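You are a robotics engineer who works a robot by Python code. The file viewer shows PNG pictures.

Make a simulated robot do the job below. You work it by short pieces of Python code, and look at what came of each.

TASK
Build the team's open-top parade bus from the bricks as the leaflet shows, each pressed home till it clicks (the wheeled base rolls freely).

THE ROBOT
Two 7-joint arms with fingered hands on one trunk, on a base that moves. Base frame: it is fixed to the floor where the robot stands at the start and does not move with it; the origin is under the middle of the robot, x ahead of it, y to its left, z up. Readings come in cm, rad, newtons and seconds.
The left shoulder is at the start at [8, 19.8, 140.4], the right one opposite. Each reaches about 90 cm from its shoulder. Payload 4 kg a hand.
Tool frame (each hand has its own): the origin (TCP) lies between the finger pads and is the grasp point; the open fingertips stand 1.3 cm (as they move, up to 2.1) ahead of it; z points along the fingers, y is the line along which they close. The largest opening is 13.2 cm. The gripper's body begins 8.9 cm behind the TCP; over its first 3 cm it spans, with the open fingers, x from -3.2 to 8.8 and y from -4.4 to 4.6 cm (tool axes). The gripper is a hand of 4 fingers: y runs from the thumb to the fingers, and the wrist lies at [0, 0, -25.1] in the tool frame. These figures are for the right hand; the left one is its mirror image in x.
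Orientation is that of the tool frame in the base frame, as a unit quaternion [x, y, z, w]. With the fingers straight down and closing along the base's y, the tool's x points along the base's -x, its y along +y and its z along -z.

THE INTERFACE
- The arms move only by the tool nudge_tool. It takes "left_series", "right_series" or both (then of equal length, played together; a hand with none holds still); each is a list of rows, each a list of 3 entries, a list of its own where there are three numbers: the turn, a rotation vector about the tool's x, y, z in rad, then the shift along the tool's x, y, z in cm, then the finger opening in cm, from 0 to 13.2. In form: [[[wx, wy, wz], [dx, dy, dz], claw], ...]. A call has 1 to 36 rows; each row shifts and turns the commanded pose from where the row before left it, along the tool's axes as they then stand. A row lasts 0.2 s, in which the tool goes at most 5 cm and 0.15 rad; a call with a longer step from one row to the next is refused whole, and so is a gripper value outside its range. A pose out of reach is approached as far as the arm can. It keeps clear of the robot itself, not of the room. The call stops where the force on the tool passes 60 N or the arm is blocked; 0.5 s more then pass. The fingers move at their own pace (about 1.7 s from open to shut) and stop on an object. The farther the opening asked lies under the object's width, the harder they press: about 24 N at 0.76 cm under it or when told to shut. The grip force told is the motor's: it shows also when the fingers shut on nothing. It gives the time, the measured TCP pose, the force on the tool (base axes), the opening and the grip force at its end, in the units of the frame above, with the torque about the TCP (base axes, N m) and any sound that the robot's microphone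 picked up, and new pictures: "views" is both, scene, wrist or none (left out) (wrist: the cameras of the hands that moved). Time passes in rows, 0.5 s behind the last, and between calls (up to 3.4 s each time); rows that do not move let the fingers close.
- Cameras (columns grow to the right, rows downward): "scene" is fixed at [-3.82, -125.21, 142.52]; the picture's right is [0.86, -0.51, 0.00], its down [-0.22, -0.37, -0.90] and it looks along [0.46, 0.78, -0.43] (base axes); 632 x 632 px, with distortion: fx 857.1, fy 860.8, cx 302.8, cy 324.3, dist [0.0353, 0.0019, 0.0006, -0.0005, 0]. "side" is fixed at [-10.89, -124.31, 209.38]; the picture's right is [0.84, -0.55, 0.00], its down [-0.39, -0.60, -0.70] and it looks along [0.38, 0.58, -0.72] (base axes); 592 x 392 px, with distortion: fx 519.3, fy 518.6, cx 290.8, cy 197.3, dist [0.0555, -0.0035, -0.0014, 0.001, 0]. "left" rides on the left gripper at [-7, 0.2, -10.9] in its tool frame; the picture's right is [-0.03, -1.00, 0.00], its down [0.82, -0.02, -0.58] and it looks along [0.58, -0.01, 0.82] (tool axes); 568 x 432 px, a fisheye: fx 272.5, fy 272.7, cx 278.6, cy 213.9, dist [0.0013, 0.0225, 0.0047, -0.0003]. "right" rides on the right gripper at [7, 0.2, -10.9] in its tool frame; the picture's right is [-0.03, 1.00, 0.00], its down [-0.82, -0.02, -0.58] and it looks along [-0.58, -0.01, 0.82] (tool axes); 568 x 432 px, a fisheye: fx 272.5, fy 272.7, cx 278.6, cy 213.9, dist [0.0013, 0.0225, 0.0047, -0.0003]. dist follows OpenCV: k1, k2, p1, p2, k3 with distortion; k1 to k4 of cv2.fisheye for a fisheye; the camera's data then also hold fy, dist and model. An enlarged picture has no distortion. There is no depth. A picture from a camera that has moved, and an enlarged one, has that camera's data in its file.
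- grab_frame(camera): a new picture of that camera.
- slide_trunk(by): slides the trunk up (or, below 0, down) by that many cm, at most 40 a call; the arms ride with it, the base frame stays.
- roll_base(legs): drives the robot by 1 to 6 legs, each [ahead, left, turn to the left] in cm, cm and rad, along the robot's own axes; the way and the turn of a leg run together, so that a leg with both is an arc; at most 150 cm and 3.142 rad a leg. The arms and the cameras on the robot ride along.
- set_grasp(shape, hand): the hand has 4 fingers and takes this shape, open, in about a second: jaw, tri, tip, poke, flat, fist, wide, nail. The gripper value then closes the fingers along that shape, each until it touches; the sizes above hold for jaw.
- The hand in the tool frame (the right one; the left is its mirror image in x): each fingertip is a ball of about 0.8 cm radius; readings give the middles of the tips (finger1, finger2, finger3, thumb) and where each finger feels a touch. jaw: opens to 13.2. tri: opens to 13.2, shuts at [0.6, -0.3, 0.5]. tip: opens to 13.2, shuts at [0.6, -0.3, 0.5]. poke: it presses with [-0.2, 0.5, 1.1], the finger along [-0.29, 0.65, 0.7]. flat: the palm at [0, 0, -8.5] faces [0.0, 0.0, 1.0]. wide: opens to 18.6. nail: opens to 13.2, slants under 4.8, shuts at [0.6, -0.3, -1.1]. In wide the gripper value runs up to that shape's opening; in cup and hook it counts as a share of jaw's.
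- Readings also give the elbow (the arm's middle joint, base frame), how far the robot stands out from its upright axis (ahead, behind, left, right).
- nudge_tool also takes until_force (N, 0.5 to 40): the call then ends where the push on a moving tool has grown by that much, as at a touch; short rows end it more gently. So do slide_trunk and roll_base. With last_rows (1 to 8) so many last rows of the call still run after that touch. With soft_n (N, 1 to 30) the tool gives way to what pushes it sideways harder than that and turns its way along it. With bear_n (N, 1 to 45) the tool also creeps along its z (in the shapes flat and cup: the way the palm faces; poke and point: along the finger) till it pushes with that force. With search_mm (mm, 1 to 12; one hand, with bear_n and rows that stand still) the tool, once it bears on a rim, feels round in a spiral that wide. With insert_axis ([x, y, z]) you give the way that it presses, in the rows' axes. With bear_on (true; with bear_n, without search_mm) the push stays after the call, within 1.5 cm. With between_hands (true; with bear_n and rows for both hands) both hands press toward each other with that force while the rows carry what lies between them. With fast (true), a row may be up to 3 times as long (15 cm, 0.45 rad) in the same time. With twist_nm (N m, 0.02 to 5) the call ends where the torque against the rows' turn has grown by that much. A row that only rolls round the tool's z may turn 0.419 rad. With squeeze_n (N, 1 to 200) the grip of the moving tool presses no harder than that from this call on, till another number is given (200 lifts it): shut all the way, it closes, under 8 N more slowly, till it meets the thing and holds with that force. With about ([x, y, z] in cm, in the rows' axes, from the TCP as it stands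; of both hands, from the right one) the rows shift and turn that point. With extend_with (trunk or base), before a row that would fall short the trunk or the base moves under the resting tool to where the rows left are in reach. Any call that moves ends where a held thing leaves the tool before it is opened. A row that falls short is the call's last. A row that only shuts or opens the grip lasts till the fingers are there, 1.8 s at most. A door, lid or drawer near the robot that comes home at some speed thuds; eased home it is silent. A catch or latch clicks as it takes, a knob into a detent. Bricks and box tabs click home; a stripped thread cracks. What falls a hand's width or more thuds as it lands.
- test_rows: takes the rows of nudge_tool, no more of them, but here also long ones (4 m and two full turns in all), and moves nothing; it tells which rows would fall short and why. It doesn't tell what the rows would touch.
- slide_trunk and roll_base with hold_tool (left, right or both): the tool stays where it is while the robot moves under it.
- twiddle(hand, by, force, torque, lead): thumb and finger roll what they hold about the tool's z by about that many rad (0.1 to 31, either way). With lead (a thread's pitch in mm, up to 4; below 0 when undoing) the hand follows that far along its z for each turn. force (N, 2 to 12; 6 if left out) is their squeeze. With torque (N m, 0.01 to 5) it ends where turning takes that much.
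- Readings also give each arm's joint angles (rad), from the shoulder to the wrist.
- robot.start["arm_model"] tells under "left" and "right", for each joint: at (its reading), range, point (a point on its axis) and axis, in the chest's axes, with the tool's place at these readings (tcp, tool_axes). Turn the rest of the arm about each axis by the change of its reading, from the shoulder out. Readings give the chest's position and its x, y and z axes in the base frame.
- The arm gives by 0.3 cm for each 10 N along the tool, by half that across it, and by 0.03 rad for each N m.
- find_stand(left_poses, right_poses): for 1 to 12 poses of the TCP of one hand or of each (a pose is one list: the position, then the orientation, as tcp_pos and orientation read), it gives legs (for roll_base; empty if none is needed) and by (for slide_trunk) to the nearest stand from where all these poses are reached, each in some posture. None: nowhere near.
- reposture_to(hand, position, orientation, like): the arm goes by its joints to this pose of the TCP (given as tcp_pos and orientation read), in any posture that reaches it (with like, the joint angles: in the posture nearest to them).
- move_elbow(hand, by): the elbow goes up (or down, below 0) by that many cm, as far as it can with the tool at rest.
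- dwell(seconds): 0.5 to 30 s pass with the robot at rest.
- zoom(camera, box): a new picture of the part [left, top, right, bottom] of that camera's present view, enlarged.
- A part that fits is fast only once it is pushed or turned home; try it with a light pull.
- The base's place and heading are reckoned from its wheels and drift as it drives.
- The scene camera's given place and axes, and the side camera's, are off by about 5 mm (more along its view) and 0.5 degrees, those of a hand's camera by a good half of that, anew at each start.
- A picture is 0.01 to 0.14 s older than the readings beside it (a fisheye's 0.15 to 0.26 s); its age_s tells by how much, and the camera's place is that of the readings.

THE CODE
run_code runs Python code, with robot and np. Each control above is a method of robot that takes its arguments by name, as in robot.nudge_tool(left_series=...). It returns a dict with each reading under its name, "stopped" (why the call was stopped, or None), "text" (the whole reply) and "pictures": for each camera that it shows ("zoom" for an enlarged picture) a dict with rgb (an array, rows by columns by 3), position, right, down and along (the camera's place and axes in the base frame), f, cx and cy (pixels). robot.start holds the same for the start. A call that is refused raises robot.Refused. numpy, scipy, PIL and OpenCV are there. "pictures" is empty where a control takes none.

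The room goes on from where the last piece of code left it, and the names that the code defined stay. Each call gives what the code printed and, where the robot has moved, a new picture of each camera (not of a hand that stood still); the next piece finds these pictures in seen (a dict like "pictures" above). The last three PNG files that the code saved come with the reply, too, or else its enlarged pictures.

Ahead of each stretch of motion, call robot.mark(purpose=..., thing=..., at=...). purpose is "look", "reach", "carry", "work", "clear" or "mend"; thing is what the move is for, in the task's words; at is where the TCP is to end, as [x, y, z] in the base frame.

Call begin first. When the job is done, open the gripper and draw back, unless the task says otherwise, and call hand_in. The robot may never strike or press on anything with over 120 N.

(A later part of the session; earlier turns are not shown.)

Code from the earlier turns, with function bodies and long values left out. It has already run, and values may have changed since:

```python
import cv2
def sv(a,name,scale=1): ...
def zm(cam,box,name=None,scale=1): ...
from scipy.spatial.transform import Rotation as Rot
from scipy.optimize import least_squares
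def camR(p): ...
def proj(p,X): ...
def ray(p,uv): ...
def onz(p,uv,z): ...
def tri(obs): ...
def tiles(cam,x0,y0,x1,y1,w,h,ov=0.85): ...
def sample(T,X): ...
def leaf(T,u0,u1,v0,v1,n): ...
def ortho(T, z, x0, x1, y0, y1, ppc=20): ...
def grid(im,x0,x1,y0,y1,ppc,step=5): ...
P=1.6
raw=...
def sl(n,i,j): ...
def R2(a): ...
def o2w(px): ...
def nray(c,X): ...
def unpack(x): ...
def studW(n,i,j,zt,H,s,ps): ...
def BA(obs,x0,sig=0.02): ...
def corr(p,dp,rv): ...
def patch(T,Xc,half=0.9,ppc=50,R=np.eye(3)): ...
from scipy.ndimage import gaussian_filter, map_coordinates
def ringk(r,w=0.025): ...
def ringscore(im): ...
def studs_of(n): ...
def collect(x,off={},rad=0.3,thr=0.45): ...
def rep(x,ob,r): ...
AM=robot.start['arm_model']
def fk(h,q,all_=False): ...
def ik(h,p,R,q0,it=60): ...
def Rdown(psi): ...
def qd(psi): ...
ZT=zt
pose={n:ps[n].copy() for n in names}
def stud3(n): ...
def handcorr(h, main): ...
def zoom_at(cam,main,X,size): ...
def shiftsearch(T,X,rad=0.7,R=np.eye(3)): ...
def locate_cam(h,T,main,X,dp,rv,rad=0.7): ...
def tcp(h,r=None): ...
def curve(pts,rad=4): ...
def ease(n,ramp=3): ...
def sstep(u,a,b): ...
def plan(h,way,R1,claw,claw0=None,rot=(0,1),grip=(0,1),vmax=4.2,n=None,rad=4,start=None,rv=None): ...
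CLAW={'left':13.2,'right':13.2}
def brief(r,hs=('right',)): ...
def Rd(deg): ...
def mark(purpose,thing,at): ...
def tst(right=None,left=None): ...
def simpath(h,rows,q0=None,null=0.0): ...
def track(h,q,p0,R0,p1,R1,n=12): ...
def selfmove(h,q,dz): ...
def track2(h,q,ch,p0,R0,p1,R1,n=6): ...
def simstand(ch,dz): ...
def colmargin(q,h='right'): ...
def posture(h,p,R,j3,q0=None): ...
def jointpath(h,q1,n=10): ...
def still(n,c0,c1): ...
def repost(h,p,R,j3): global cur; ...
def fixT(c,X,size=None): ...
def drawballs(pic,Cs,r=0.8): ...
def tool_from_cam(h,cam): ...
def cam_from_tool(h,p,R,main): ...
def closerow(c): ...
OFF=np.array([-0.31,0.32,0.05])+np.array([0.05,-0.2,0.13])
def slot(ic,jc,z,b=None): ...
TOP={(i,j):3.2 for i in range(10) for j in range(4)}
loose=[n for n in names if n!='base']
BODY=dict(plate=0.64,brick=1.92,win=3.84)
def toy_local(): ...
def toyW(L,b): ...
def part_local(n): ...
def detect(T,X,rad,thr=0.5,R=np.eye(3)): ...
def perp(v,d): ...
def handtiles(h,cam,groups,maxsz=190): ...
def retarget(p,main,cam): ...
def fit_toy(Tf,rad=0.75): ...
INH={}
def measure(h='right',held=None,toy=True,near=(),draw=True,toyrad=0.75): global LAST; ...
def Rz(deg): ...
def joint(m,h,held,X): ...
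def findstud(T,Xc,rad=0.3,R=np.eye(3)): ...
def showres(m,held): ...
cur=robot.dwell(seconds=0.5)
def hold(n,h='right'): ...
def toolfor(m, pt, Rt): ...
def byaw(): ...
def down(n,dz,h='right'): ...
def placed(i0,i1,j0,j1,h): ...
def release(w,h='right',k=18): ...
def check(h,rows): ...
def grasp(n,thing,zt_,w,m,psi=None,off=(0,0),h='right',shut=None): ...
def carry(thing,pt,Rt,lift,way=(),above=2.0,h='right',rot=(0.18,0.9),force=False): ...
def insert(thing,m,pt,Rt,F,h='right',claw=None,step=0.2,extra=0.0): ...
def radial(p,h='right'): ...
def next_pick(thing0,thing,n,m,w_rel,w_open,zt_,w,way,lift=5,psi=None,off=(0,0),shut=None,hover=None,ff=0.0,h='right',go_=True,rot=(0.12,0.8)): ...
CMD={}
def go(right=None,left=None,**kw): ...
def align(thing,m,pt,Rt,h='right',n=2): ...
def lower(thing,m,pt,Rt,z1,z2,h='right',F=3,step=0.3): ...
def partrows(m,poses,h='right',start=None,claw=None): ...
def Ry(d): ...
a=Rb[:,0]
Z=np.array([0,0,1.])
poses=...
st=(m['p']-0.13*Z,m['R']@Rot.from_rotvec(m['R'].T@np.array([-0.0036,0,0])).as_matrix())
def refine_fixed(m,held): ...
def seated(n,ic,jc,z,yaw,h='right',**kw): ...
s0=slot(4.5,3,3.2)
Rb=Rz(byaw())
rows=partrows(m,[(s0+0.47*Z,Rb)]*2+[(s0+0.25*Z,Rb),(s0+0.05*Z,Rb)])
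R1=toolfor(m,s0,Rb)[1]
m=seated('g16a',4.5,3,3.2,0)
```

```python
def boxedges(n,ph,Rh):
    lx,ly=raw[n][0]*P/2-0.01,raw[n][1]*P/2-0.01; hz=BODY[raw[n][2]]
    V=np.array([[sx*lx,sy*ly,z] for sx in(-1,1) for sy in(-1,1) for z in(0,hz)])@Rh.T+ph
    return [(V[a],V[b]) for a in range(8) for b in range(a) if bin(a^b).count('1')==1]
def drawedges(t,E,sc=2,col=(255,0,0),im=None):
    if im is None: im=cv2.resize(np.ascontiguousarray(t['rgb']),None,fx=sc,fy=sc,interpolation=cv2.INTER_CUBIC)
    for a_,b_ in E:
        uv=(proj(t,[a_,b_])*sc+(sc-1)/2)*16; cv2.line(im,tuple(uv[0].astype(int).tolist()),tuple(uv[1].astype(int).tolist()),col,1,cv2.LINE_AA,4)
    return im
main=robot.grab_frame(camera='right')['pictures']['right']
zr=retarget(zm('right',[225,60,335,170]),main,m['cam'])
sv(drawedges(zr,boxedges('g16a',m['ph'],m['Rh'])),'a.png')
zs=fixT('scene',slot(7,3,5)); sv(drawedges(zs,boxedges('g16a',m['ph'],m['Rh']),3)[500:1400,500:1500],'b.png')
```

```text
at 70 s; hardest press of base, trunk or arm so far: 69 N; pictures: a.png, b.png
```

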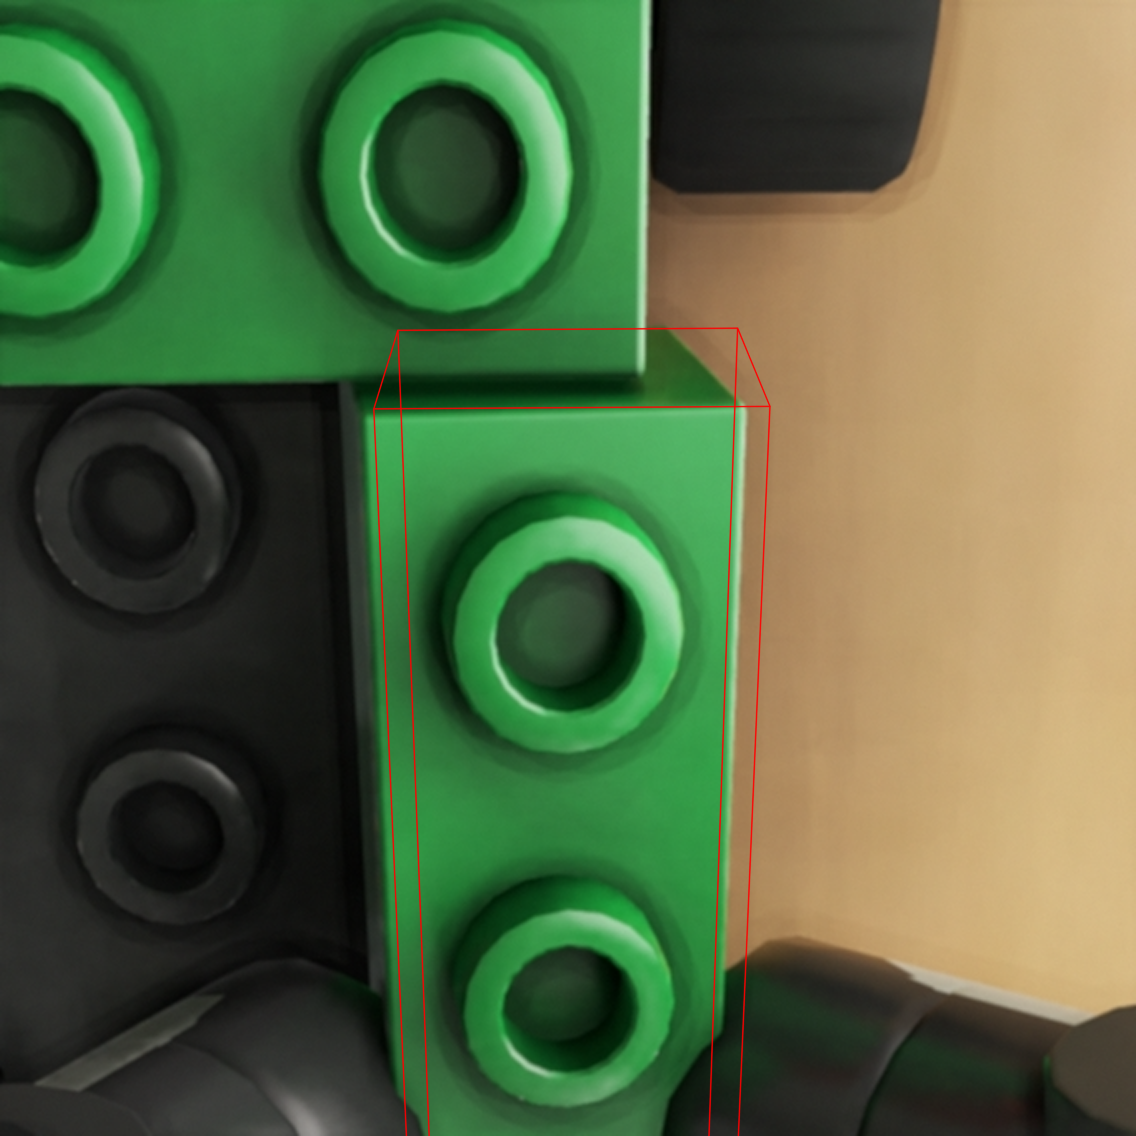

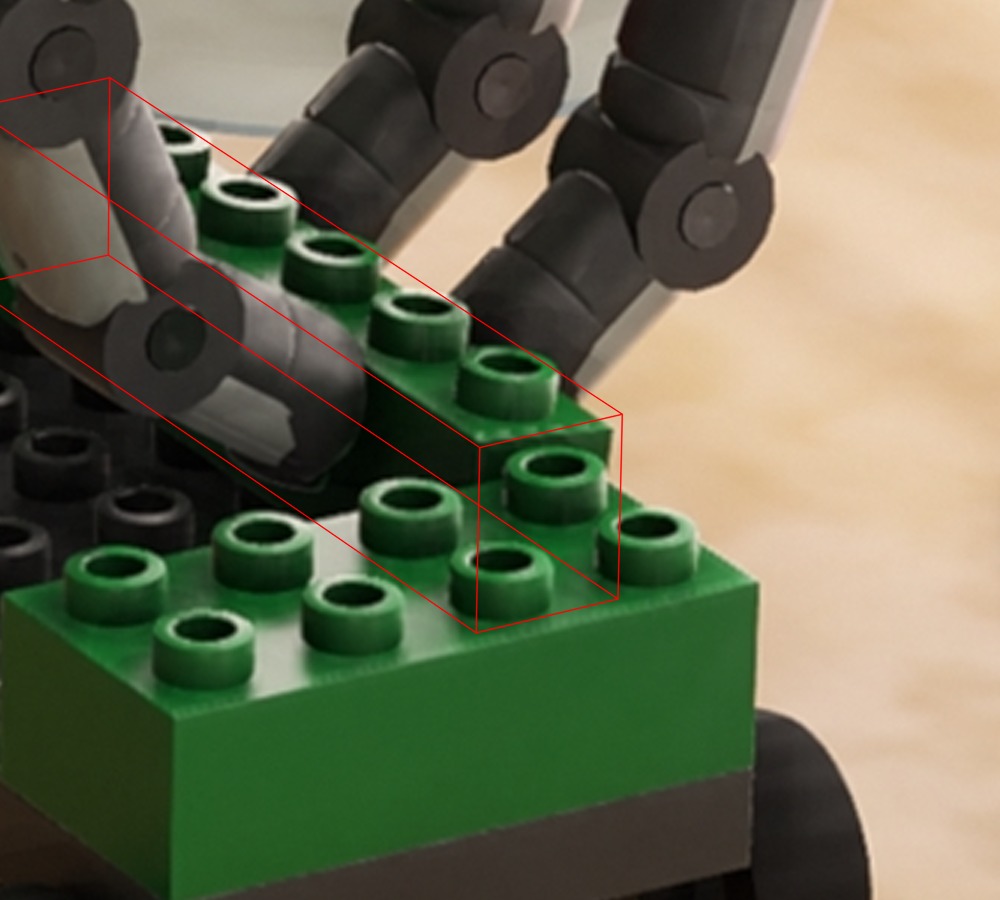

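```python
def gradims(t):
    if 'gx' not in t:
        g=np.log(t['rgb'].astype(np.float32)+10); g=cv2.GaussianBlur(g,(0,0),1.0)
        t['gx']=cv2.Sobel(g,cv2.CV_32F,1,0)/8; t['gy']=cv2.Sobel(g,cv2.CV_32F,0,1)/8
    return t['gx'],t['gy']
def edgescore(t,n,ph,Rh):
    lx,ly=raw[n][0]*P/2-0.02,raw[n][1]*P/2-0.02; hz=BODY[raw[n][2]]; gx,gy=gradims(t); o=Rh.T@(t['position']-ph)
    lo=np.array([-lx,-ly,0]); hi=np.array([lx,ly,hz]); s=0
    for ax in range(3):
        b,c=[k for k in range(3) if k!=ax]
        for sb in(0,1):
            for sc_ in(0,1):
                vis=((o[b]>hi[b]) if sb else (o[b]<lo[b])) or ((o[c]>hi[c]) if sc_ else (o[c]<lo[c]))
                if not vis: continue
                k=int((hi[ax]-lo[ax])/0.08); L=np.zeros((k,3)); L[:,ax]=np.linspace(lo[ax]+0.05,hi[ax]-0.05,k); L[:,b]=(lo,hi)[sb][b]; L[:,c]=(lo,hi)[sc_][c]
                uv=proj(t,L@Rh.T+ph).astype(np.float32); d=uv[-1]-uv[0]; d/=np.linalg.norm(d)+1e-9
                GX=cv2.remap(gx,uv[None,:,0],uv[None,:,1],cv2.INTER_LINEAR)[0]; GY=cv2.remap(gy,uv[None,:,0],uv[None,:,1],cv2.INTER_LINEAR)[0]
                nn=np.linalg.norm(-d[1]*GX+d[0]*GY,axis=1); tt=np.linalg.norm(d[0]*GX+d[1]*GY,axis=1)
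                v=np.maximum(nn-2*tt,0); s+=(v/(v+0.08)).sum()
    return s
def fit_roll(m,n,h='right',span=10,draw=True):
    Lh=part_local(n); c=Lh.mean(0)@m['Rh'].T+m['ph']; ax=m['Rh'][:,0]; main=robot.grab_frame(camera=h)['pictures'][h]
    W=np.vstack([np.array(e) for e in boxedges(n,m['ph'],m['Rh'])]); t0=retarget(handtiles(h,m['cam'],[W])[0],main,m['cam'])
    A=np.arange(-span,span+.01,0.25); S=[]
    mk=lambda a:(c+Rot.from_rotvec(ax*np.radians(a)).as_matrix()@(m['ph']-c),Rot.from_rotvec(ax*np.radians(a)).as_matrix()@m['Rh'])
    for t in [t0]+m['Tf']: S.append([edgescore(t,n,*mk(a)) for a in A])
    S=np.array(S); tot=gaussian_filter(S[0]*1.0+S[1]*0.7+S[2]*0.3,1); a=A[tot.argmax()]
    print('roll change',a,'per camera',A[S.argmax(1)]); m['ph'],m['Rh']=mk(a); INH[h]=(m['R'].T@(m['ph']-m['p']),m['R'].T@m['Rh'])
    if draw:
        E=boxedges(n,m['ph'],m['Rh']); uv=proj(m['Tf'][0],c-[0,0,1.5])[0].astype(int)*2; im2=drawedges(m['Tf'][0],E)
        x0=int(np.clip(uv[0]-350,0,1264-700)); y0=int(np.clip(uv[1]-350,0,1264-700))
        sv(np.hstack([cv2.resize(drawedges(t0,E),(700,700),interpolation=cv2.INTER_AREA),im2[y0:y0+700,x0:x0+700]]),'e.png')
    return m
def seated(n,ic,jc,z,yaw,h='right',span=8,**kw):
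    kw.setdefault('draw',raw[n][1]!=1)
    m=measure(h,n,**kw)
    if raw[n][1]==1: m=fit_roll(m,n,h,span)
    m=refine_fixed(m,n); e=m['ph']-slot(ic,jc,z); m['err']=Rz(byaw()).T@e
    m['rpy']=Rot.from_matrix(Rz(byaw()+yaw).T@m['Rh']).as_euler('xyz',degrees=True)
    print('ERROR from seat (along, across, up)',m['err'],'roll pitch yaw',m['rpy'].round(2)); return m
m=seated('g16a',4.5,3,3.2,0,span=12)
back=m['R'].T@(1.55*Z+0.2*radial(m['p'])-0.1*Rz(byaw())[:,1])
mark('mend','green 1x6 brick',m['p']+0.15*Z); go([[[0,0,0],(back/3).tolist(),CLAW['right']]]*3+hold(5))
m=seated('g16a',4.5,3,3.2,0,span=10)
```

```text
bus [ 71.5   -10.141] -92.71 moved [0. 0.] [27, 26] 0.0107
tool seen [ 74.117 -10.633  83.639] minus reading [-0.243 -0.113 -0.051] rot [-0.001 -0.006 -0.002] n 23 / 23 0.0056
held n [6, 3] res [[0.002, 0.002, 0.001, 0.002, 0.002, 0.002], [0.023, 0.018, 0.008]]
held at [ 74.358 -10.292  81.804] rpy [  0.42  -0.13 -92.83] in hand [0.342 0.212 1.839]
roll change -7.0 per camera [-7.25 -5.75 -6.  ]
latest shift [ 0.012 -0.007  0.001] [3]
ERROR from seat (along, across, up) [0.022 0.192 0.361] roll pitch yaw [-6.58 -0.13 -0.12]
t 71.3 stopped: None
right W [ 73.8  -10.63  83.7 ] rpy [ -0.08  -0.08 -91.78] F [1.4, -1.0, 1.3] T [0.0, -0.01, -0.02] w 1.26 g 24.0
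  > left_mean force: [0.06, 0.16, 0.0]
  > right_mean force: [1.45, -0.26, 1.23]
  > right_touch: [[1.99, 0.9, 0.42], [-1.85, 0.91, 0.34], [-1.94, -0.77, 0.4], [1.8, -0.63, 0.41]]
  > right joints allow a turn about the tool's z of: [2.094, -4.014]
  > hardest press of base, trunk or arm so far: 69 N
  > stops so far: 1
bus [ 71.338 -10.298] -93.06 moved [-0.162 -0.157] [26, 24] 0.0102
tool seen [ 73.726 -10.781  83.721] minus reading [-0.074 -0.151  0.021] rot [-0.001 -0.003 -0.   ] n 21 / 21 0.0042
held n [6, 4] res [[0.002, 0.001, 0.001, 0.002, 0.002, 0.002], [0.009, 0.015, 0.012, 0.017]]
held at [ 73.671 -10.425  81.794] rpy [ -7.04  -0.17 -93.07] in hand [ 0.359 -0.07   1.926]
roll change 2.0 per camera [1.   5.75 2.25]
latest shift [-0.01   0.003 -0.004] [4]
ERROR from seat (along, across, up) [0.001 0.007 0.321] roll pitch yaw [-5.04 -0.17 -0.  ]
at 71 s; hardest press of base, trunk or arm so far: 69 N; pictures: scene, right, side, e.png
```

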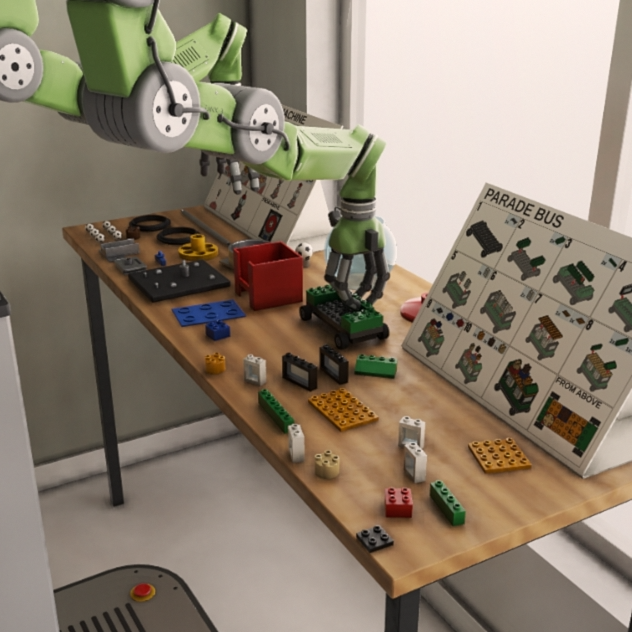

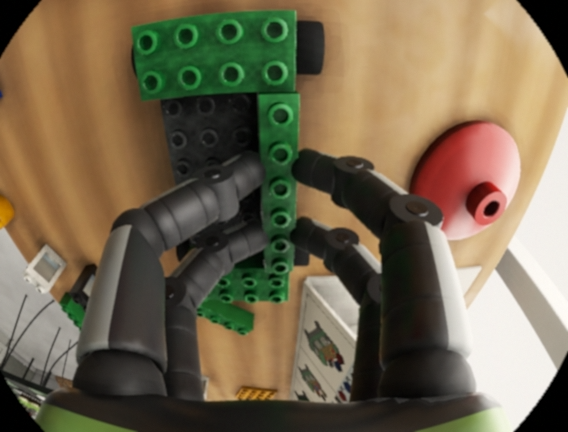

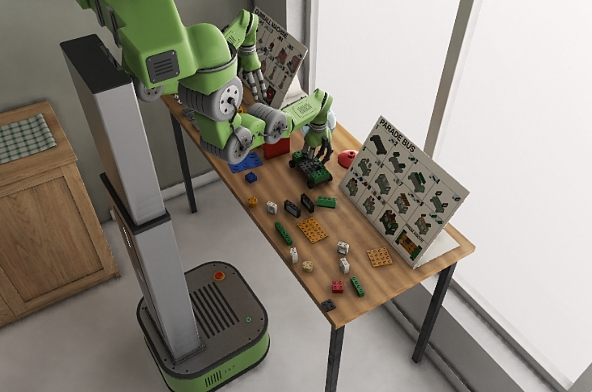

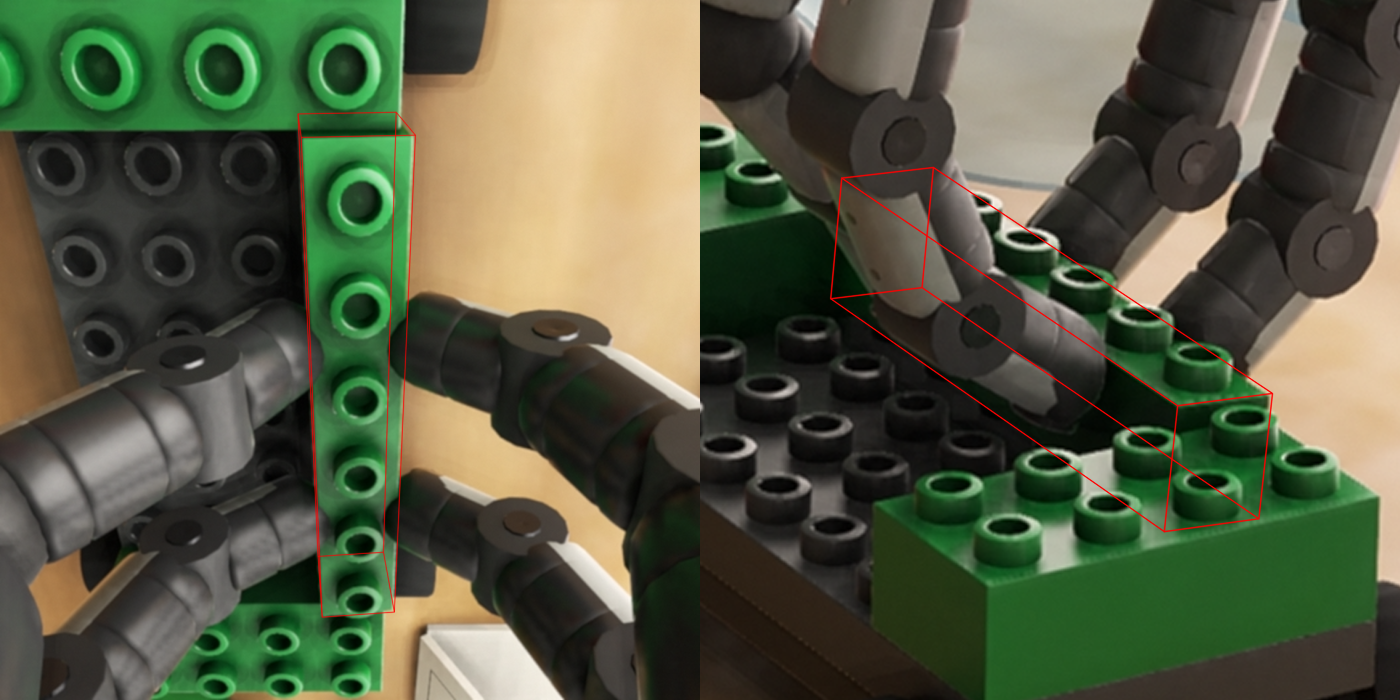

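```python
KZ=1/18; KR=0.024
def pressrows(R1,p,F0,F1,h='right',slide=0.0,dF=4.5,claw=None):
    c=CLAW[h] if claw is None else claw; rows=[]
    n=max(1,int(np.ceil(abs(F1-F0)/dF))); f=(F1-F0)/n
    rows+=[[[0,0,0],(R1.T@(-KZ*f*Z-KR*f*radial(p,h))).tolist(),c]]*n
    if slide: rows+=[[[0,0,0],(R1.T@(-slide/2*Z)).tolist(),c]]*2
    return rows
s0=slot(4.5,3,3.2); Rb=Rz(byaw()); p1,R1=toolfor(m,s0+0.32*Z,Rb)
Rmid=Rot.from_rotvec(Rot.from_matrix(Rb@m['Rh'].T).as_rotvec()/2).as_matrix()@m['Rh']
st=(m['p']-0.06*Z-0.03*Rb[:,1],m['R'])
mark('work','green 1x6 brick',p1-0.32*Z)
go(partrows(m,[(s0+0.32*Z,Rmid),(s0+0.32*Z,Rb)],start=st)+hold(1)+pressrows(R1,p1,0,10)+hold(3))
m=seated('g16a',4.5,3,3.2,0)
```

```text
t 73.2 stopped: None
right W [ 73.46 -10.65  83.6 ] rpy [  5.1    0.32 -91.77] F [0.1, -0.4, 8.4] T [0.0, -0.01, 0.0] w 1.25 g 24.2
  > left_mean force: [0.16, -0.16, 0.28]
  > right_mean force: [-0.26, -0.02, 7.88]
  > right_touch: [[1.88, 1.07, 0.51], [-1.77, 0.93, 0.4], [-1.87, -0.66, 0.39], [1.81, -0.64, 0.34]]
  > right joints allow a turn about the tool's z of: [2.094, -4.014]
  > hardest press of base, trunk or arm so far: 69 N
  > stops so far: 1
bus [ 71.255 -10.257] -93.01 moved [-0.083  0.041] [25, 21] 0.01
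tool seen [ 73.483 -10.736  83.67 ] minus reading [ 0.023 -0.086  0.07 ] rot [-0.002 -0.005 -0.002] n 22 / 22 0.0035
held n [6, 5, 4] res [[0.002, 0.001, 0.0, 0.002, 0.001, 0.001], [0.007, 0.003, 0.004, 0.009, 0.011], [0.018, 0.012, 0.009, 0.009]]
held at [ 73.684 -10.382  81.775] rpy [  0.22   0.07 -93.03] in hand [0.354 0.011 1.906]
roll change -1.25 per camera [-1.25 -1.75 -2.75]
latest shift [ 0.002  0.002 -0.003] [5, 4]
ERROR from seat (along, across, up) [-0.005 -0.017  0.313] roll pitch yaw [-1.03  0.07 -0.02]
at 73 s; hardest press of base, trunk or arm so far: 69 N; pictures: scene, right, side, e.png
```

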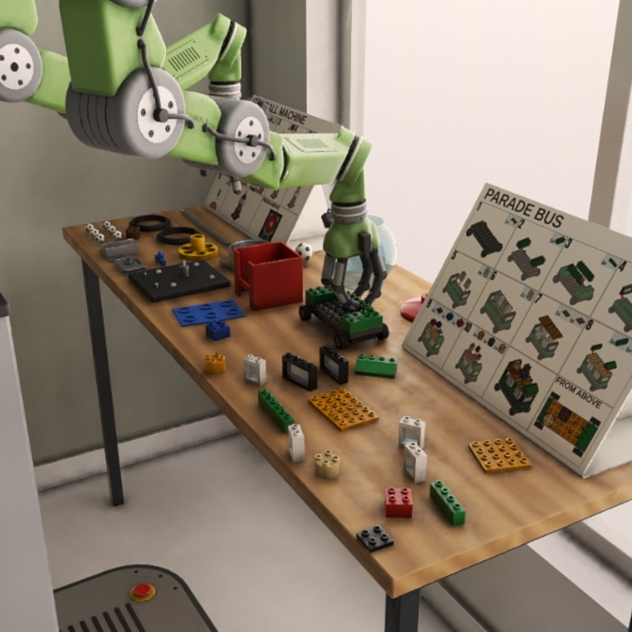

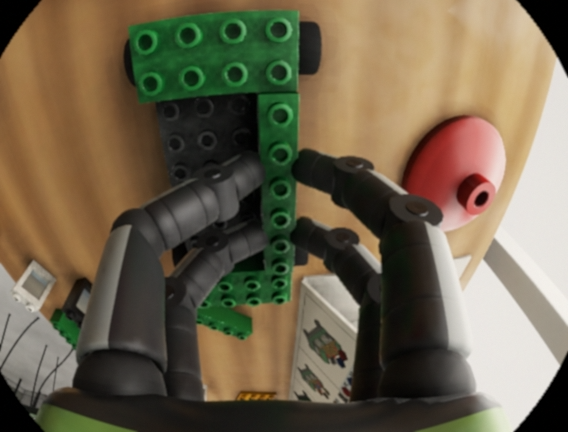

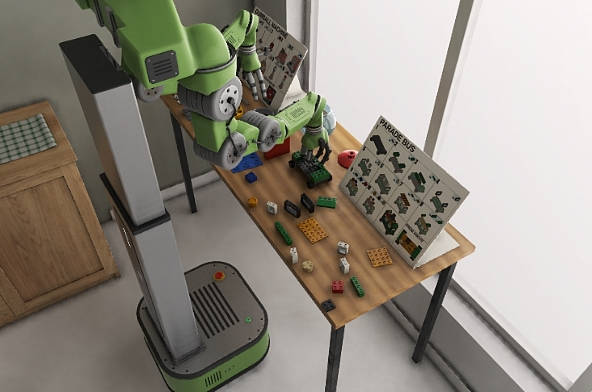

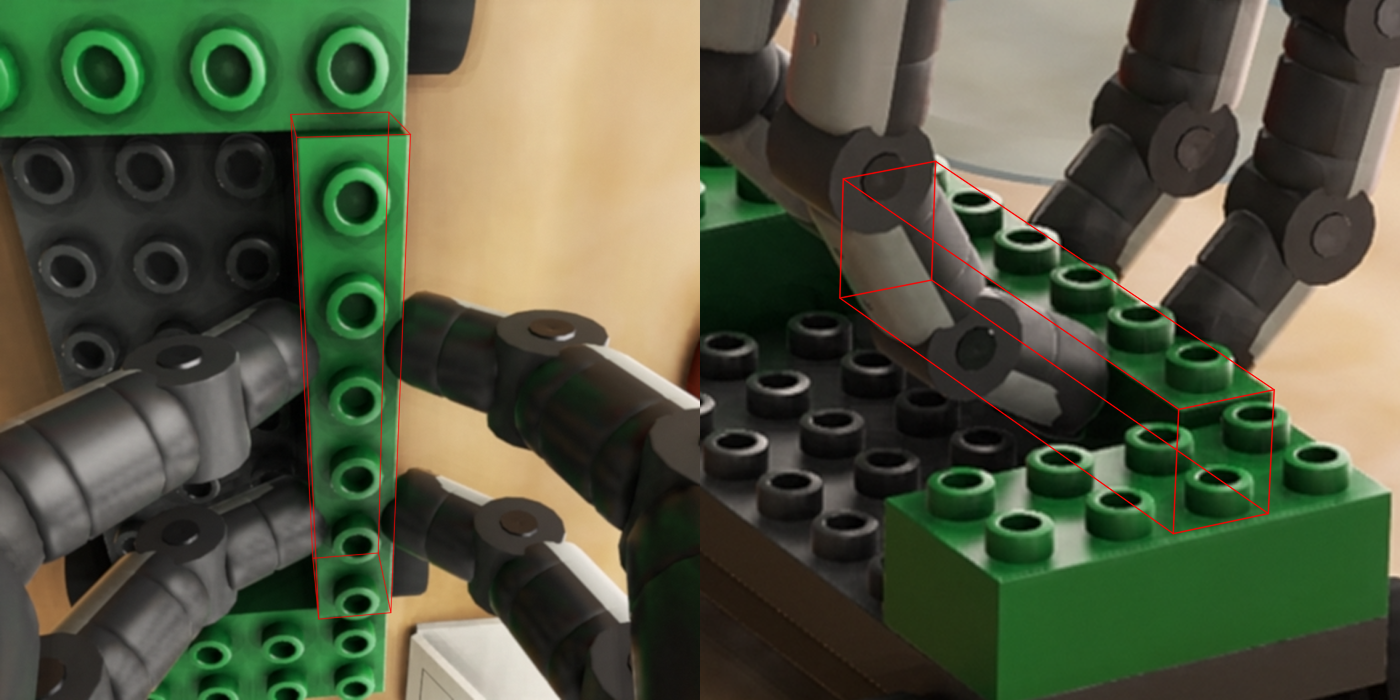

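```python
import inspect
def press_until_click(R1,p,Fmax=28,dF=2.5,h='right'):
    for k in range(12):
        F=cur[h+'_mean force']; lat=np.array([F[0],F[1],0])*0.008
        rows=pressrows(R1,p,0,dF,h); rows[0][1]=(np.array(rows[0][1])+R1.T@lat).tolist()
        global_brief=None
        go(**{h:rows+hold(2,h)})
        if 'click' in cur['text']: return True
        if cur['stopped'] or cur[h+'_mean force'][2]>Fmax: return False
def brief(r,hs=('right',)):
    for h in hs:
        p,R=tcp(h,r); e=Rot.from_matrix(R@np.diag([-1.,1,-1])).as_euler('xyz',degrees=True)
        print('t',r['t'],h,'W',p.round(2),'rpy',e.round(1),'F',r.get(h+'_mean force') or r[h+'_contact_force'],'T',r[h+'_torque'],'w',r[h+'_gripper_width'],'g',r[h+'_grasp_force'])
    known=('t:','left_','right_','trunk travel','robot x','stands out','chest ','left joints','right joints','stops so far','hardest press of base, trunk or arm so far: 69 N')
    for l in r['text'].split('\n'):
        if not l.startswith(known): print('  >',l)
press_until_click(R1,p1)
m=seated('g16a',4.5,3,3.2,0)
```

```text
t 73.9 right W [ 73.46 -10.68  83.58] rpy [  5.2   0.4 -91.8] F [-0.59, 0.35, 10.1] T [0.0, 0.0, 0.03] w 1.26 g 24.4
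t 74.6 right W [ 73.47 -10.68  83.56] rpy [  5.2   0.4 -91.8] F [-1.63, -0.24, 12.39] T [0.02, 0.04, -0.01] w 1.26 g 23.5
t 75.3 right W [ 73.53 -10.54  83.72] rpy [  5.4   0.3 -91.8] F [0.43, 0.18, 13.35] T [0.02, -0.04, 0.0] w 1.25 g 24.2
t 76.0 right W [ 73.5  -10.55  83.56] rpy [  5.5   0.4 -91.8] F [-0.38, 0.15, 13.52] T [0.05, -0.04, 0.01] w 1.25 g 24.1
t 76.7 right W [ 73.58 -10.61  83.43] rpy [  5.3   0.4 -91.9] F [1.94, -0.09, 13.58] T [0.05, -0.05, 0.04] w 1.25 g 24.0
t 77.4 right W [ 73.49 -10.67  83.44] rpy [  5.4   0.3 -91.9] F [1.87, -0.01, 15.67] T [-0.06, -0.02, -0.04] w 1.25 g 23.7
  > heard: click
bus [ 71.251 -10.349] -93.01 moved [-0.005 -0.093] [22, 22] 0.0094
tool seen [ 73.436 -10.826  83.318] minus reading [-0.054 -0.156 -0.122] rot [ 0.    -0.006 -0.   ] n 23 / 23 0.005
held n [6, 5, 4] res [[0.001, 0.0, 0.001, 0.001, 0.002, 0.001], [0.004, 0.002, 0.004, 0.006, 0.012], [0.013, 0.011, 0.003, 0.003]]
held at [ 73.617 -10.466  81.464] rpy [ -0.66   0.07 -93.05] in hand [ 0.354 -0.019  1.864]
roll change 0.5 per camera [ 0.5 -0.5 -2.5]
latest shift [ 0.003  0.005 -0.003] [5, 4]
ERROR from seat (along, across, up) [-0.013 -0.008  0.001] roll pitch yaw [-0.16  0.07 -0.03]
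at 77 s; hardest press of base, trunk or arm so far: 69 N; pictures: scene, right, side, e.png
```

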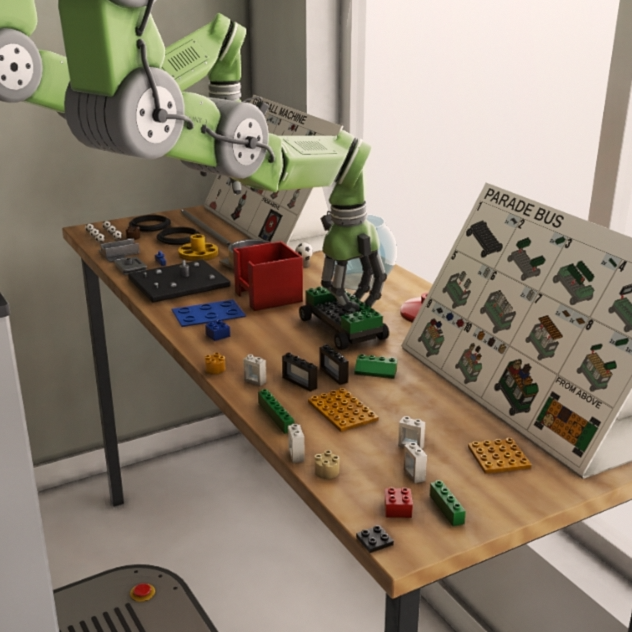

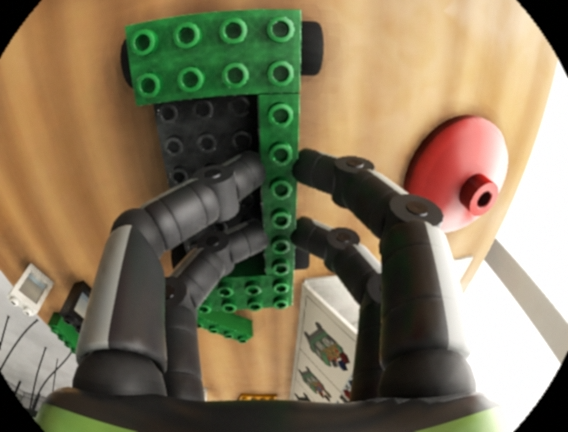

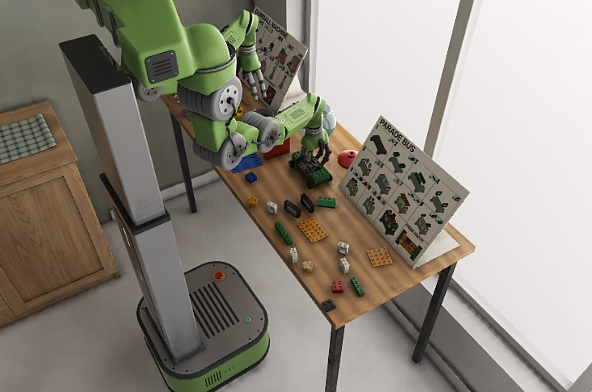

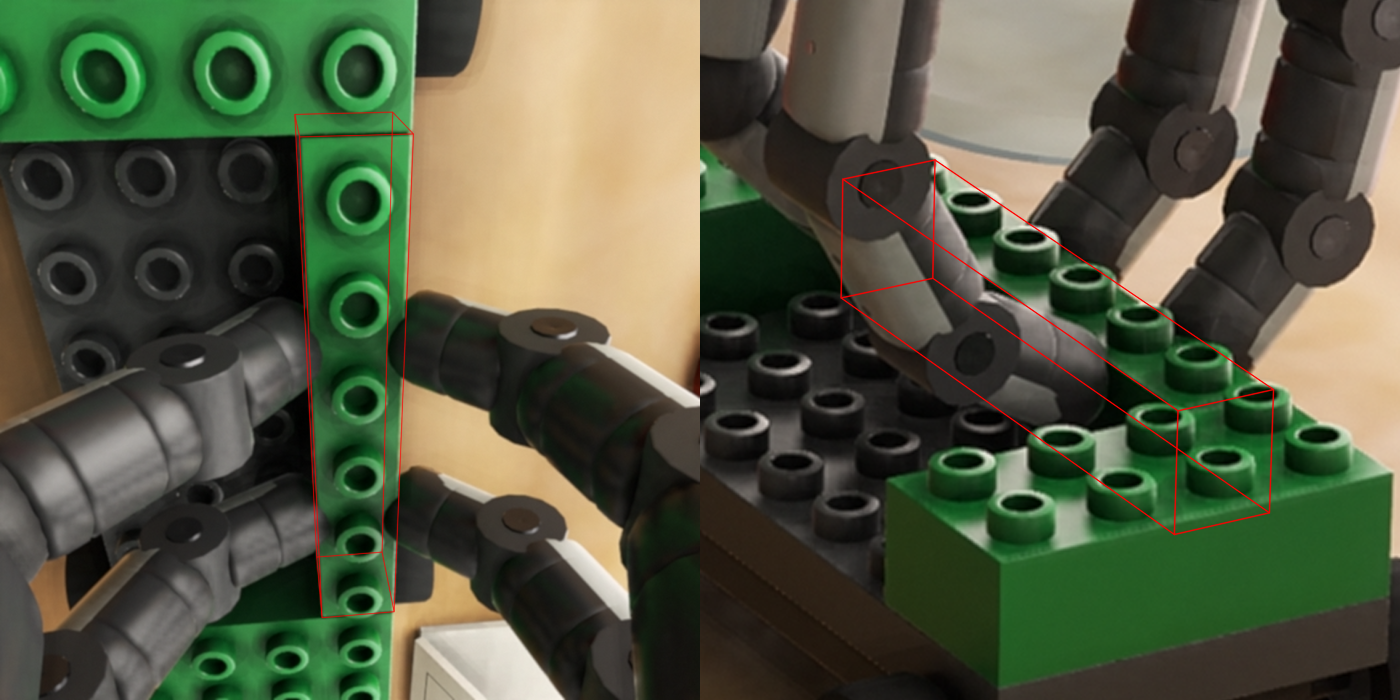

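```python
placed(2,7,3,3,1.92)
q0=np.array(cur['right_joint angles']); print(q0); ch0=np.array(cur['chest position'])+OFF
def Rtilt(psi,tilt):  # lean about the closing axis; positive moves the wrist toward the camera side
    return Rd(psi)@Rot.from_euler('y',-tilt,degrees=True).as_matrix()
p0,R0=fk('right',q0); p0=p0+ch0
def gap(n,dz,zt_,dch=(0,0,0),tilt=0,dpsi=0):
    ch=ch0+np.array(dch,float); R=Rtilt(np.degrees(pose[n][2])+dpsi,tilt); g=np.r_[pose[n][:2],ZT+zt_]
    q,m1,jm,e=track2('right',q0,ch,p0+np.array(dch,float),R0,g+[0,0,dz],R,10); q2,m2,jm2,e2=track2('right',q,ch,g+[0,0,dz],R,g,R,3)
    return '%.1f/%.1f(jm %.2f)'%(colmargin(q),colmargin(q2),min(jm,jm2))
print((Rtilt(-90,10)@[0,0,-25]))
for n,zt_ in [('g16b',1.9),('bw1',3.8),('bw2',3.8),('wd',3.8),('wc',3.8),('wa',3.8),('wb',3.8),('p46',1.3),('p44',1.3),('g14',1.9),('slope',1.9),('red',1.9),('blk',1.3),('tan',1.9)]:
    print(n,'now',gap(n,5,zt_),'tilt+5',gap(n,5,zt_,tilt=5),'back6',gap(n,5,zt_,(-6,0,0)),'back12',gap(n,5,zt_,(-12,0,0)),'right6',gap(n,5,zt_,(0,-6,0)),'right14',gap(n,5,zt_,(0,-14,0)))
```

```text
[-0.401  0.049  0.949  0.391  0.419 -1.545  0.892]
[-0.     4.341 24.62 ]
g16b now 0.4/0.4(jm 0.00) tilt+5 2.6/2.6(jm 0.00) back6 0.8/0.9(jm 0.07) back12 1.3/1.3(jm 0.23) right6 5.4/5.4(jm 0.00) right14 9.3/9.3(jm 0.00)
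bw1 now 4.2/4.2(jm 0.19) tilt+5 5.1/5.1(jm 0.19) back6 4.4/5.2(jm 0.32) back12 8.3/9.6(jm 0.37) right6 6.5/6.5(jm 0.20) right14 8.7/8.7(jm 0.25)
bw2 now 4.9/4.9(jm 0.14) tilt+5 6.0/6.0(jm 0.14) back6 4.5/4.5(jm 0.22) back12 4.7/5.4(jm 0.35) right6 7.5/7.5(jm 0.14) right14 9.6/9.6(jm 0.17)
wd now 7.7/7.6(jm 0.00) tilt+5 8.6/8.6(jm 0.00) back6 6.7/6.7(jm 0.17) back12 6.0/6.0(jm 0.25) right6 9.7/9.7(jm 0.08) right14 11.0/11.0(jm 0.15)
wc now -2.5/-2.2(jm 0.00) tilt+5 -2.5/-2.1(jm 0.00) back6 -2.3/-1.7(jm 0.05) back12 -0.6/0.4(jm 0.18) right6 -2.7/-2.5(jm 0.00) right14 4.1/4.1(jm 0.00)
wa now 2.7/3.9(jm 0.34) tilt+5 1.5/2.7(jm 0.34) back6 6.7/8.0(jm 0.41) back12 11.5/13.0(jm 0.40) right6 0.9/2.1(jm 0.30) right14 0.0/0.2(jm 0.25)
wb now 2.1/3.4(jm 0.28) tilt+5 1.6/2.9(jm 0.28) back6 6.0/7.4(jm 0.36) back12 10.6/12.1(jm 0.40) right6 0.1/1.3(jm 0.23) right14 -1.4/-0.6(jm 0.17)
p46 now -1.2/-0.5(jm 0.24) tilt+5 0.1/0.3(jm 0.24) back6 1.3/2.8(jm 0.32) back12 5.6/7.2(jm 0.39) right6 2.5/2.5(jm 0.22) right14 6.3/6.3(jm 0.20)
p44 now 12.6/14.5(jm 0.33) tilt+5 12.3/14.1(jm 0.34) back6 18.2/21.0(jm 0.20) back12 26.3/5.3(jm 0.00) right6 9.8/11.5(jm 0.39) right14 6.9/8.5(jm 0.39)
g14 now 5.7/7.2(jm 0.34) tilt+5 4.8/6.3(jm 0.34) back6 9.6/11.3(jm 0.41) back12 14.4/16.4(jm 0.29) right6 2.5/4.0(jm 0.31) right14 0.1/1.3(jm 0.27)
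slope now 4.6/5.8(jm 0.39) tilt+5 4.1/5.0(jm 0.39) back6 9.1/10.7(jm 0.38) back12 15.0/17.2(jm 0.28) right6 5.7/6.6(jm 0.38) right14 7.8/8.4(jm 0.37)
red now 2.6/3.5(jm 0.26) tilt+5 1.8/2.8(jm 0.26) back6 4.4/5.9(jm 0.32) back12 8.6/10.2(jm 0.40) right6 -0.3/0.6(jm 0.23) right14 -2.3/-1.3(jm 0.10)
blk now 4.6/5.2(jm 0.28) tilt+5 3.7/4.4(jm 0.27) back6 4.4/5.5(jm 0.32) back12 6.8/8.3(jm 0.37) right6 2.1/2.8(jm 0.20) right14 -1.7/-1.0(jm 0.03)
tan now -2.4/-1.6(jm 0.09) tilt+5 -2.7/-1.9(jm 0.05) back6 -0.7/0.1(jm 0.27) back12 2.0/3.4(jm 0.33) right6 -2.7/-2.1(jm 0.00) right14 -1.4/-1.3(jm 0.00)
at 77 s; hardest press of base, trunk or arm so far: 69 N; pictures: none, as the robot has not moved
```

```python
def ikstep(h,q,p,R,it=3,lim=0.01):
    rg=np.array(AM[h]['range'])+[lim,-lim]
    for _ in range(it):
        pt,Rt,pts,axs=fk(h,q,True); e=np.r_[(p-pt)/100,Rot.from_matrix(R@Rt.T).as_rotvec()]
        J=np.vstack([np.cross(axs,pt-pts).T/100,axs.T]); free=np.ones(7,bool); dq=np.zeros(7)
        for _ in range(3):
            Jf=J[:,free]; dq[free]=Jf.T@np.linalg.solve(Jf@Jf.T+1e-6*np.eye(6),e-J[:,~free]@dq[~free])
            bad=free&((q+dq<rg[:,0])|(q+dq>rg[:,1]))
            if not bad.any(): break
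            dq[bad]=np.clip(q+dq,rg[:,0],rg[:,1])[bad]-q[bad]; free&=~bad
        q=np.clip(q+dq,rg[:,0],rg[:,1])
    return q,np.linalg.norm(e[:3])*100+np.linalg.norm(e[3:])*25
def simpath(h,rows,q0=None,start=None):
    q=np.array(q0 if q0 is not None else cur[h+'_joint angles']); p,R=fk(h,q); out=[]
    for w,d,g in rows:
        p=p+R@np.array(d); R=R@Rot.from_rotvec(w).as_matrix(); q,e=ikstep(h,q,p,R); out.append(np.r_[q,colmargin(q,h)])
    return np.array(out)
def leg(q,ch,p1,psi0,psi1,n=12,tilt=0):
    p0=fk('right',q)[0]+ch; mm=99; E=0
    for f in np.linspace(0,1,n+1)[1:]:
        q,e=ikstep('right',q,p0+(p1-p0)*f-ch,Rtilt(psi0+(psi1-psi0)*f,tilt*f)); mm=min(mm,colmargin(q)); E=max(E,e)
    return q,mm,E
for n,zt_ in [('g16b',1.9),('wc',3.8),('p46',1.3),('tan',1.9)]:
    for dpsi in ((0,180) if n!='tan' else (0,90,180)):
        g=np.r_[pose[n][:2],ZT+zt_]; ps_=np.degrees(pose[n][2])+dpsi
        q,m1,e1=leg(q0,ch0,g+[0,0,5],-92,ps_,20); q2,m2,e2=leg(q,ch0,g,ps_,ps_,3); q3,_,_=leg(q2,ch0,p0+[0,0,3],ps_,-92,20)
        print(n,round(ps_),'min',round(m1,1),round(m2,1),'err',round(max(e1,e2),2),q2,'back',q3[1:4])
```

```text
g16b -95 min 0.4 0.4 err 0.0 [ 0.09  -1.025  1.036  1.36   0.493 -1.641  0.49 ] back [0.146 0.834 0.518]
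g16b 85 min 0.4 0.4 err 0.0 [ 0.09  -0.996  0.982  1.402  0.502 -1.663 -2.642] back [0.133 0.988 0.301]
wc -110 min -2.9 -2.3 err 0.0 [ 0.64  -1.029  1.095  1.359  0.523 -1.713  0.227] back [0.142 0.857 0.489]
wc 70 min -2.4 -2.0 err 0.0 [ 0.639 -0.975  0.998  1.435  0.542 -1.756 -2.895] back [0.133 0.988 0.301]
p46 -92 min -1.2 -1.1 err 0.0 [ 0.192 -0.781  1.281  0.831  0.472 -1.589  0.308] back [0.133 0.99  0.298]
p46 88 min -0.1 0.3 err 0.0 [ 0.192 -0.637  0.929  1.162  0.541 -1.751 -2.764] back [0.133 0.985 0.305]
tan -85 min -2.4 -2.2 err 0.0 [ 0.775 -0.92   1.261  1.007  0.48  -1.61  -0.387] back [0.133 0.991 0.296]
tan 5 min -1.8 -1.6 err 0.0 [ 0.775 -0.84   1.084  1.166  0.514 -1.693 -1.923] back [0.133 0.989 0.298]
tan 95 min -1.0 6.3 err 20.51 [ 0.763 -0.107 -0.064  2.132  1.006 -2.543 -2.992] back [ 0.454 -0.009  1.241]
at 77 s; hardest press of base, trunk or arm so far: 69 N; pictures: none, as the robot has not moved
```

```python
OFF=OFF+np.array([-0.1,-0.1,-0.03])
def letgo(thing,w,h='right',up=0.0):
    p,R=tcp(h); F=(cur.get(h+'_mean force') or cur[h+'_contact_force'])
    rows=pressrows(R,p,max(F[2],0),0,h,dF=10)
    lat=R.T@np.array([F[0],F[1],0])*0.02; rows[0]=[rows[0][0],(np.array(rows[0][1])+lat).tolist(),rows[0][2]]
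    mark('clear',thing,p); CMD.pop(h,None); go(**{h:rows+closerow(w)})
def reach(thing,n,w_open,zt_,way=(),lift=5,psi=None,tilt=0,off=(0,0),hover=3.0,h='right',rot=(0.12,0.8),over=3.0,dry=False):
    psi=np.degrees(pose[n][2]) if psi is None else psi
    g=np.r_[pose[n][:2]+R2(pose[n][2])@np.array(off,float),ZT+zt_]; Rg=Rtilt(psi,tilt); p,R=tcp(h)
    rows=plan(h,([p+[0,0,lift]] if lift else [])+list(way)+[g+[0,0,hover+over],g+[0,0,hover]],Rg,w_open,rot=rot,grip=(0.2,0.6),rad=4)
    rows+=[[[0,0,0],[0,0,0],w_open]]*3; G[h]=(g,Rg)
    if not check(h,rows) or dry: print('NOT MOVED'); return False
    mark('reach',thing,g+[0,0,hover]); go(**{h:rows}); print(cur[h+'_joint angles'],'gap',round(colmargin(cur[h+'_joint angles'],h),1)); return not cur['stopped']
G={}
def grab(thing,n,m,w,h='right',shut=None,**kw):
    g,Rg=G[h]
    rows=plan(h,[g+[0,0,(m['p'][2]-g[2])*0.6],g],Rg,CLAW[h],start=(m['p'],m['R']),rot=(0,0.5),vmax=1.8,rad=1)
    mark('reach',thing,g); c=max(w-1.4,0) if shut is None else shut
    go(**{h:rows+hold(1,h)+closerow(c)+closerow(c)},**kw)
    INH[h]=(Rg.T@(np.r_[pose[n][:2],ZT]-g),Rg.T@Rz(np.degrees(pose[n][2])))
    if n in loose: loose.remove(n)
    print(cur.get(h+'_touch')); return abs(cur[h+'_gripper_width']-w)<0.6 and not cur['stopped']
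letgo('green 1x6 brick',2.7)
if reach('second green 1x6 brick','g16b',2.7,1.85,way=[[60,-20,88]],tilt=6,off=(-0.2,0),hover=3.2,over=4):
    m=measure('right',None,toy=False,near=['g16b','wd','wc','tan'],draw=True)
```

```text
t 79.2 right W [ 73.48 -10.84  83.45] rpy [  4.8   0.3 -91.9] F [0.7, -0.3, 0.8] T [-0.04, -0.01, -0.01] w 2.63 g 0.0
16 rows; column gap 3.4 joint margin 0.02 2 every row is in reach
t 82.4 right W [ 46.47 -29.96  83.17] rpy [  0.1  -6.3 -95. ] F [0.19, 0.0, -0.2] T [-0.02, 0.01, -0.01] w 2.62 g 0.1
[-0.094, -1.138, 1.168, 1.395, 0.422, -1.733, 0.723] gap 3.6
tool seen [ 46.683 -30.049  83.188] minus reading [ 0.213 -0.089  0.018] rot [ 0.    -0.003 -0.001] n 12 / 12 0.0023
at 82 s; hardest press of base, trunk or arm so far: 69 N; pictures: scene, right, side, m.png
```

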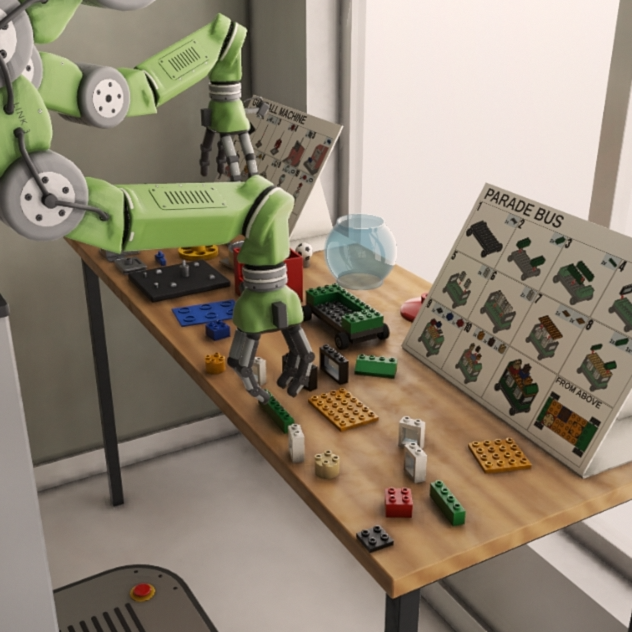

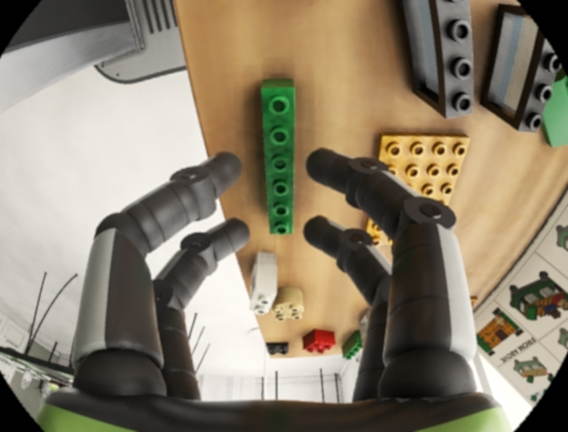

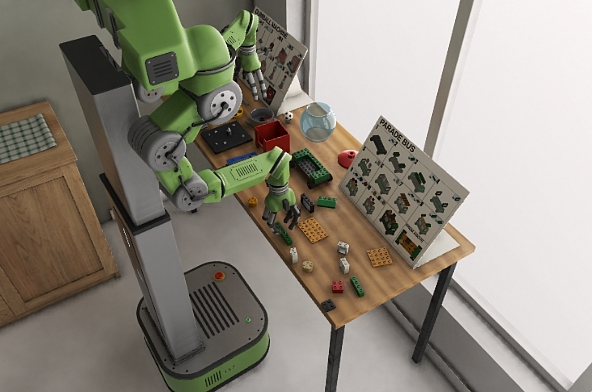

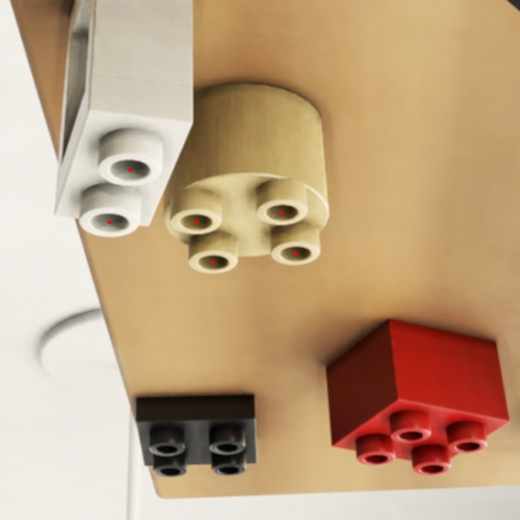

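```python
def bus_now():
    c=slot(4.5,1.5,max(TOP.values())+0.5); b,k,e=fit_toy([fixT('scene',c),fixT('side',c)]); print('bus',b[:2],round(np.degrees(b[2]),2),k,round(e,3)); pose['base']=b
def carry(thing,pt,Rt,lift,way=(),above=2.0,h='right',rot=(0.18,0.9),force=False,settle=5):
    R1=Rt@INH[h][1].T; p1=pt-R1@INH[h][0]; p,R=tcp(h)
    rows=plan(h,[np.r_[p[:2],ZT+lift]]+list(way)+[p1+[0,0,above],p1],R1,CLAW[h],rot=rot,rad=4)+hold(settle,h)
    if check(h,rows) or force: mark('carry',thing,p1); go(**{h:rows}); return not cur['stopped']
    print('NOT MOVED')
bus_now()
if grab('second green 1x6 brick','g16b',m,1.6):
    Rb=Rz(byaw())
    if carry('second green 1x6 brick',slot(4.5,0,3.2+2.9)-0.15*Rb[:,0],Rb@Ry(3),8.5,above=1.5):
        m=seated('g16b',4.5,0,3.2,0); print(cur['right_joint angles'])
```

```text
bus [ 71.282 -10.379] -92.73 [35, 37] 0.011
t 84.6 right W [ 46.73 -30.08  80.11] rpy [ -0.3  -6.1 -95.1] F [-0.05, 0.0, -0.01] T [-0.01, 0.0, 0.0] w 1.05 g 23.4
[[1.79, 0.91, 0.59], [-1.77, 0.96, 0.55], [-1.83, -0.69, 0.3], [1.81, -0.7, 0.42]]
17 rows; column gap 3.5 joint margin 0.01 2 every row is in reach
t 88.1 right W [69.11 -9.86 86.44] rpy [  0.1  -2.9 -93. ] F [0.08, -0.09, -0.25] T [0.0, 0.05, -0.01] w 1.04 g 24.1
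bus [ 71.286 -10.382] -92.73 moved [ 0.004 -0.003] [24, 22] 0.0111
tool seen [69.156 -9.812 86.377] minus reading [ 0.046  0.048 -0.063] rot [-0.001 -0.004  0.   ] n 20 / 20 0.004
held n [6, 5, 4] res [[0.002, 0.002, 0.0, 0.002, 0.001, 0.001], [0.014, 0.011, 0.009, 0.01, 0.011], [0.007, 0.01, 0.006, 0.005]]
held at [69.236 -9.862 84.646] rpy [  0.28   2.8  -93.11] in hand [0.044 0.072 1.732]
roll change -1.0 per camera [-1.   -1.25 -0.75]
latest shift [-0.002 -0.01   0.006] [5, 5]
ERROR from seat (along, across, up) [-0.412  0.285  3.192] roll pitch yaw [-0.72  2.8  -0.38]
[-0.468, -0.045, 1.023, 0.541, 0.55, -1.869, 1.11]
at 88 s; hardest press of base, trunk or arm so far: 69 N; pictures: scene, right, side, e.png
```

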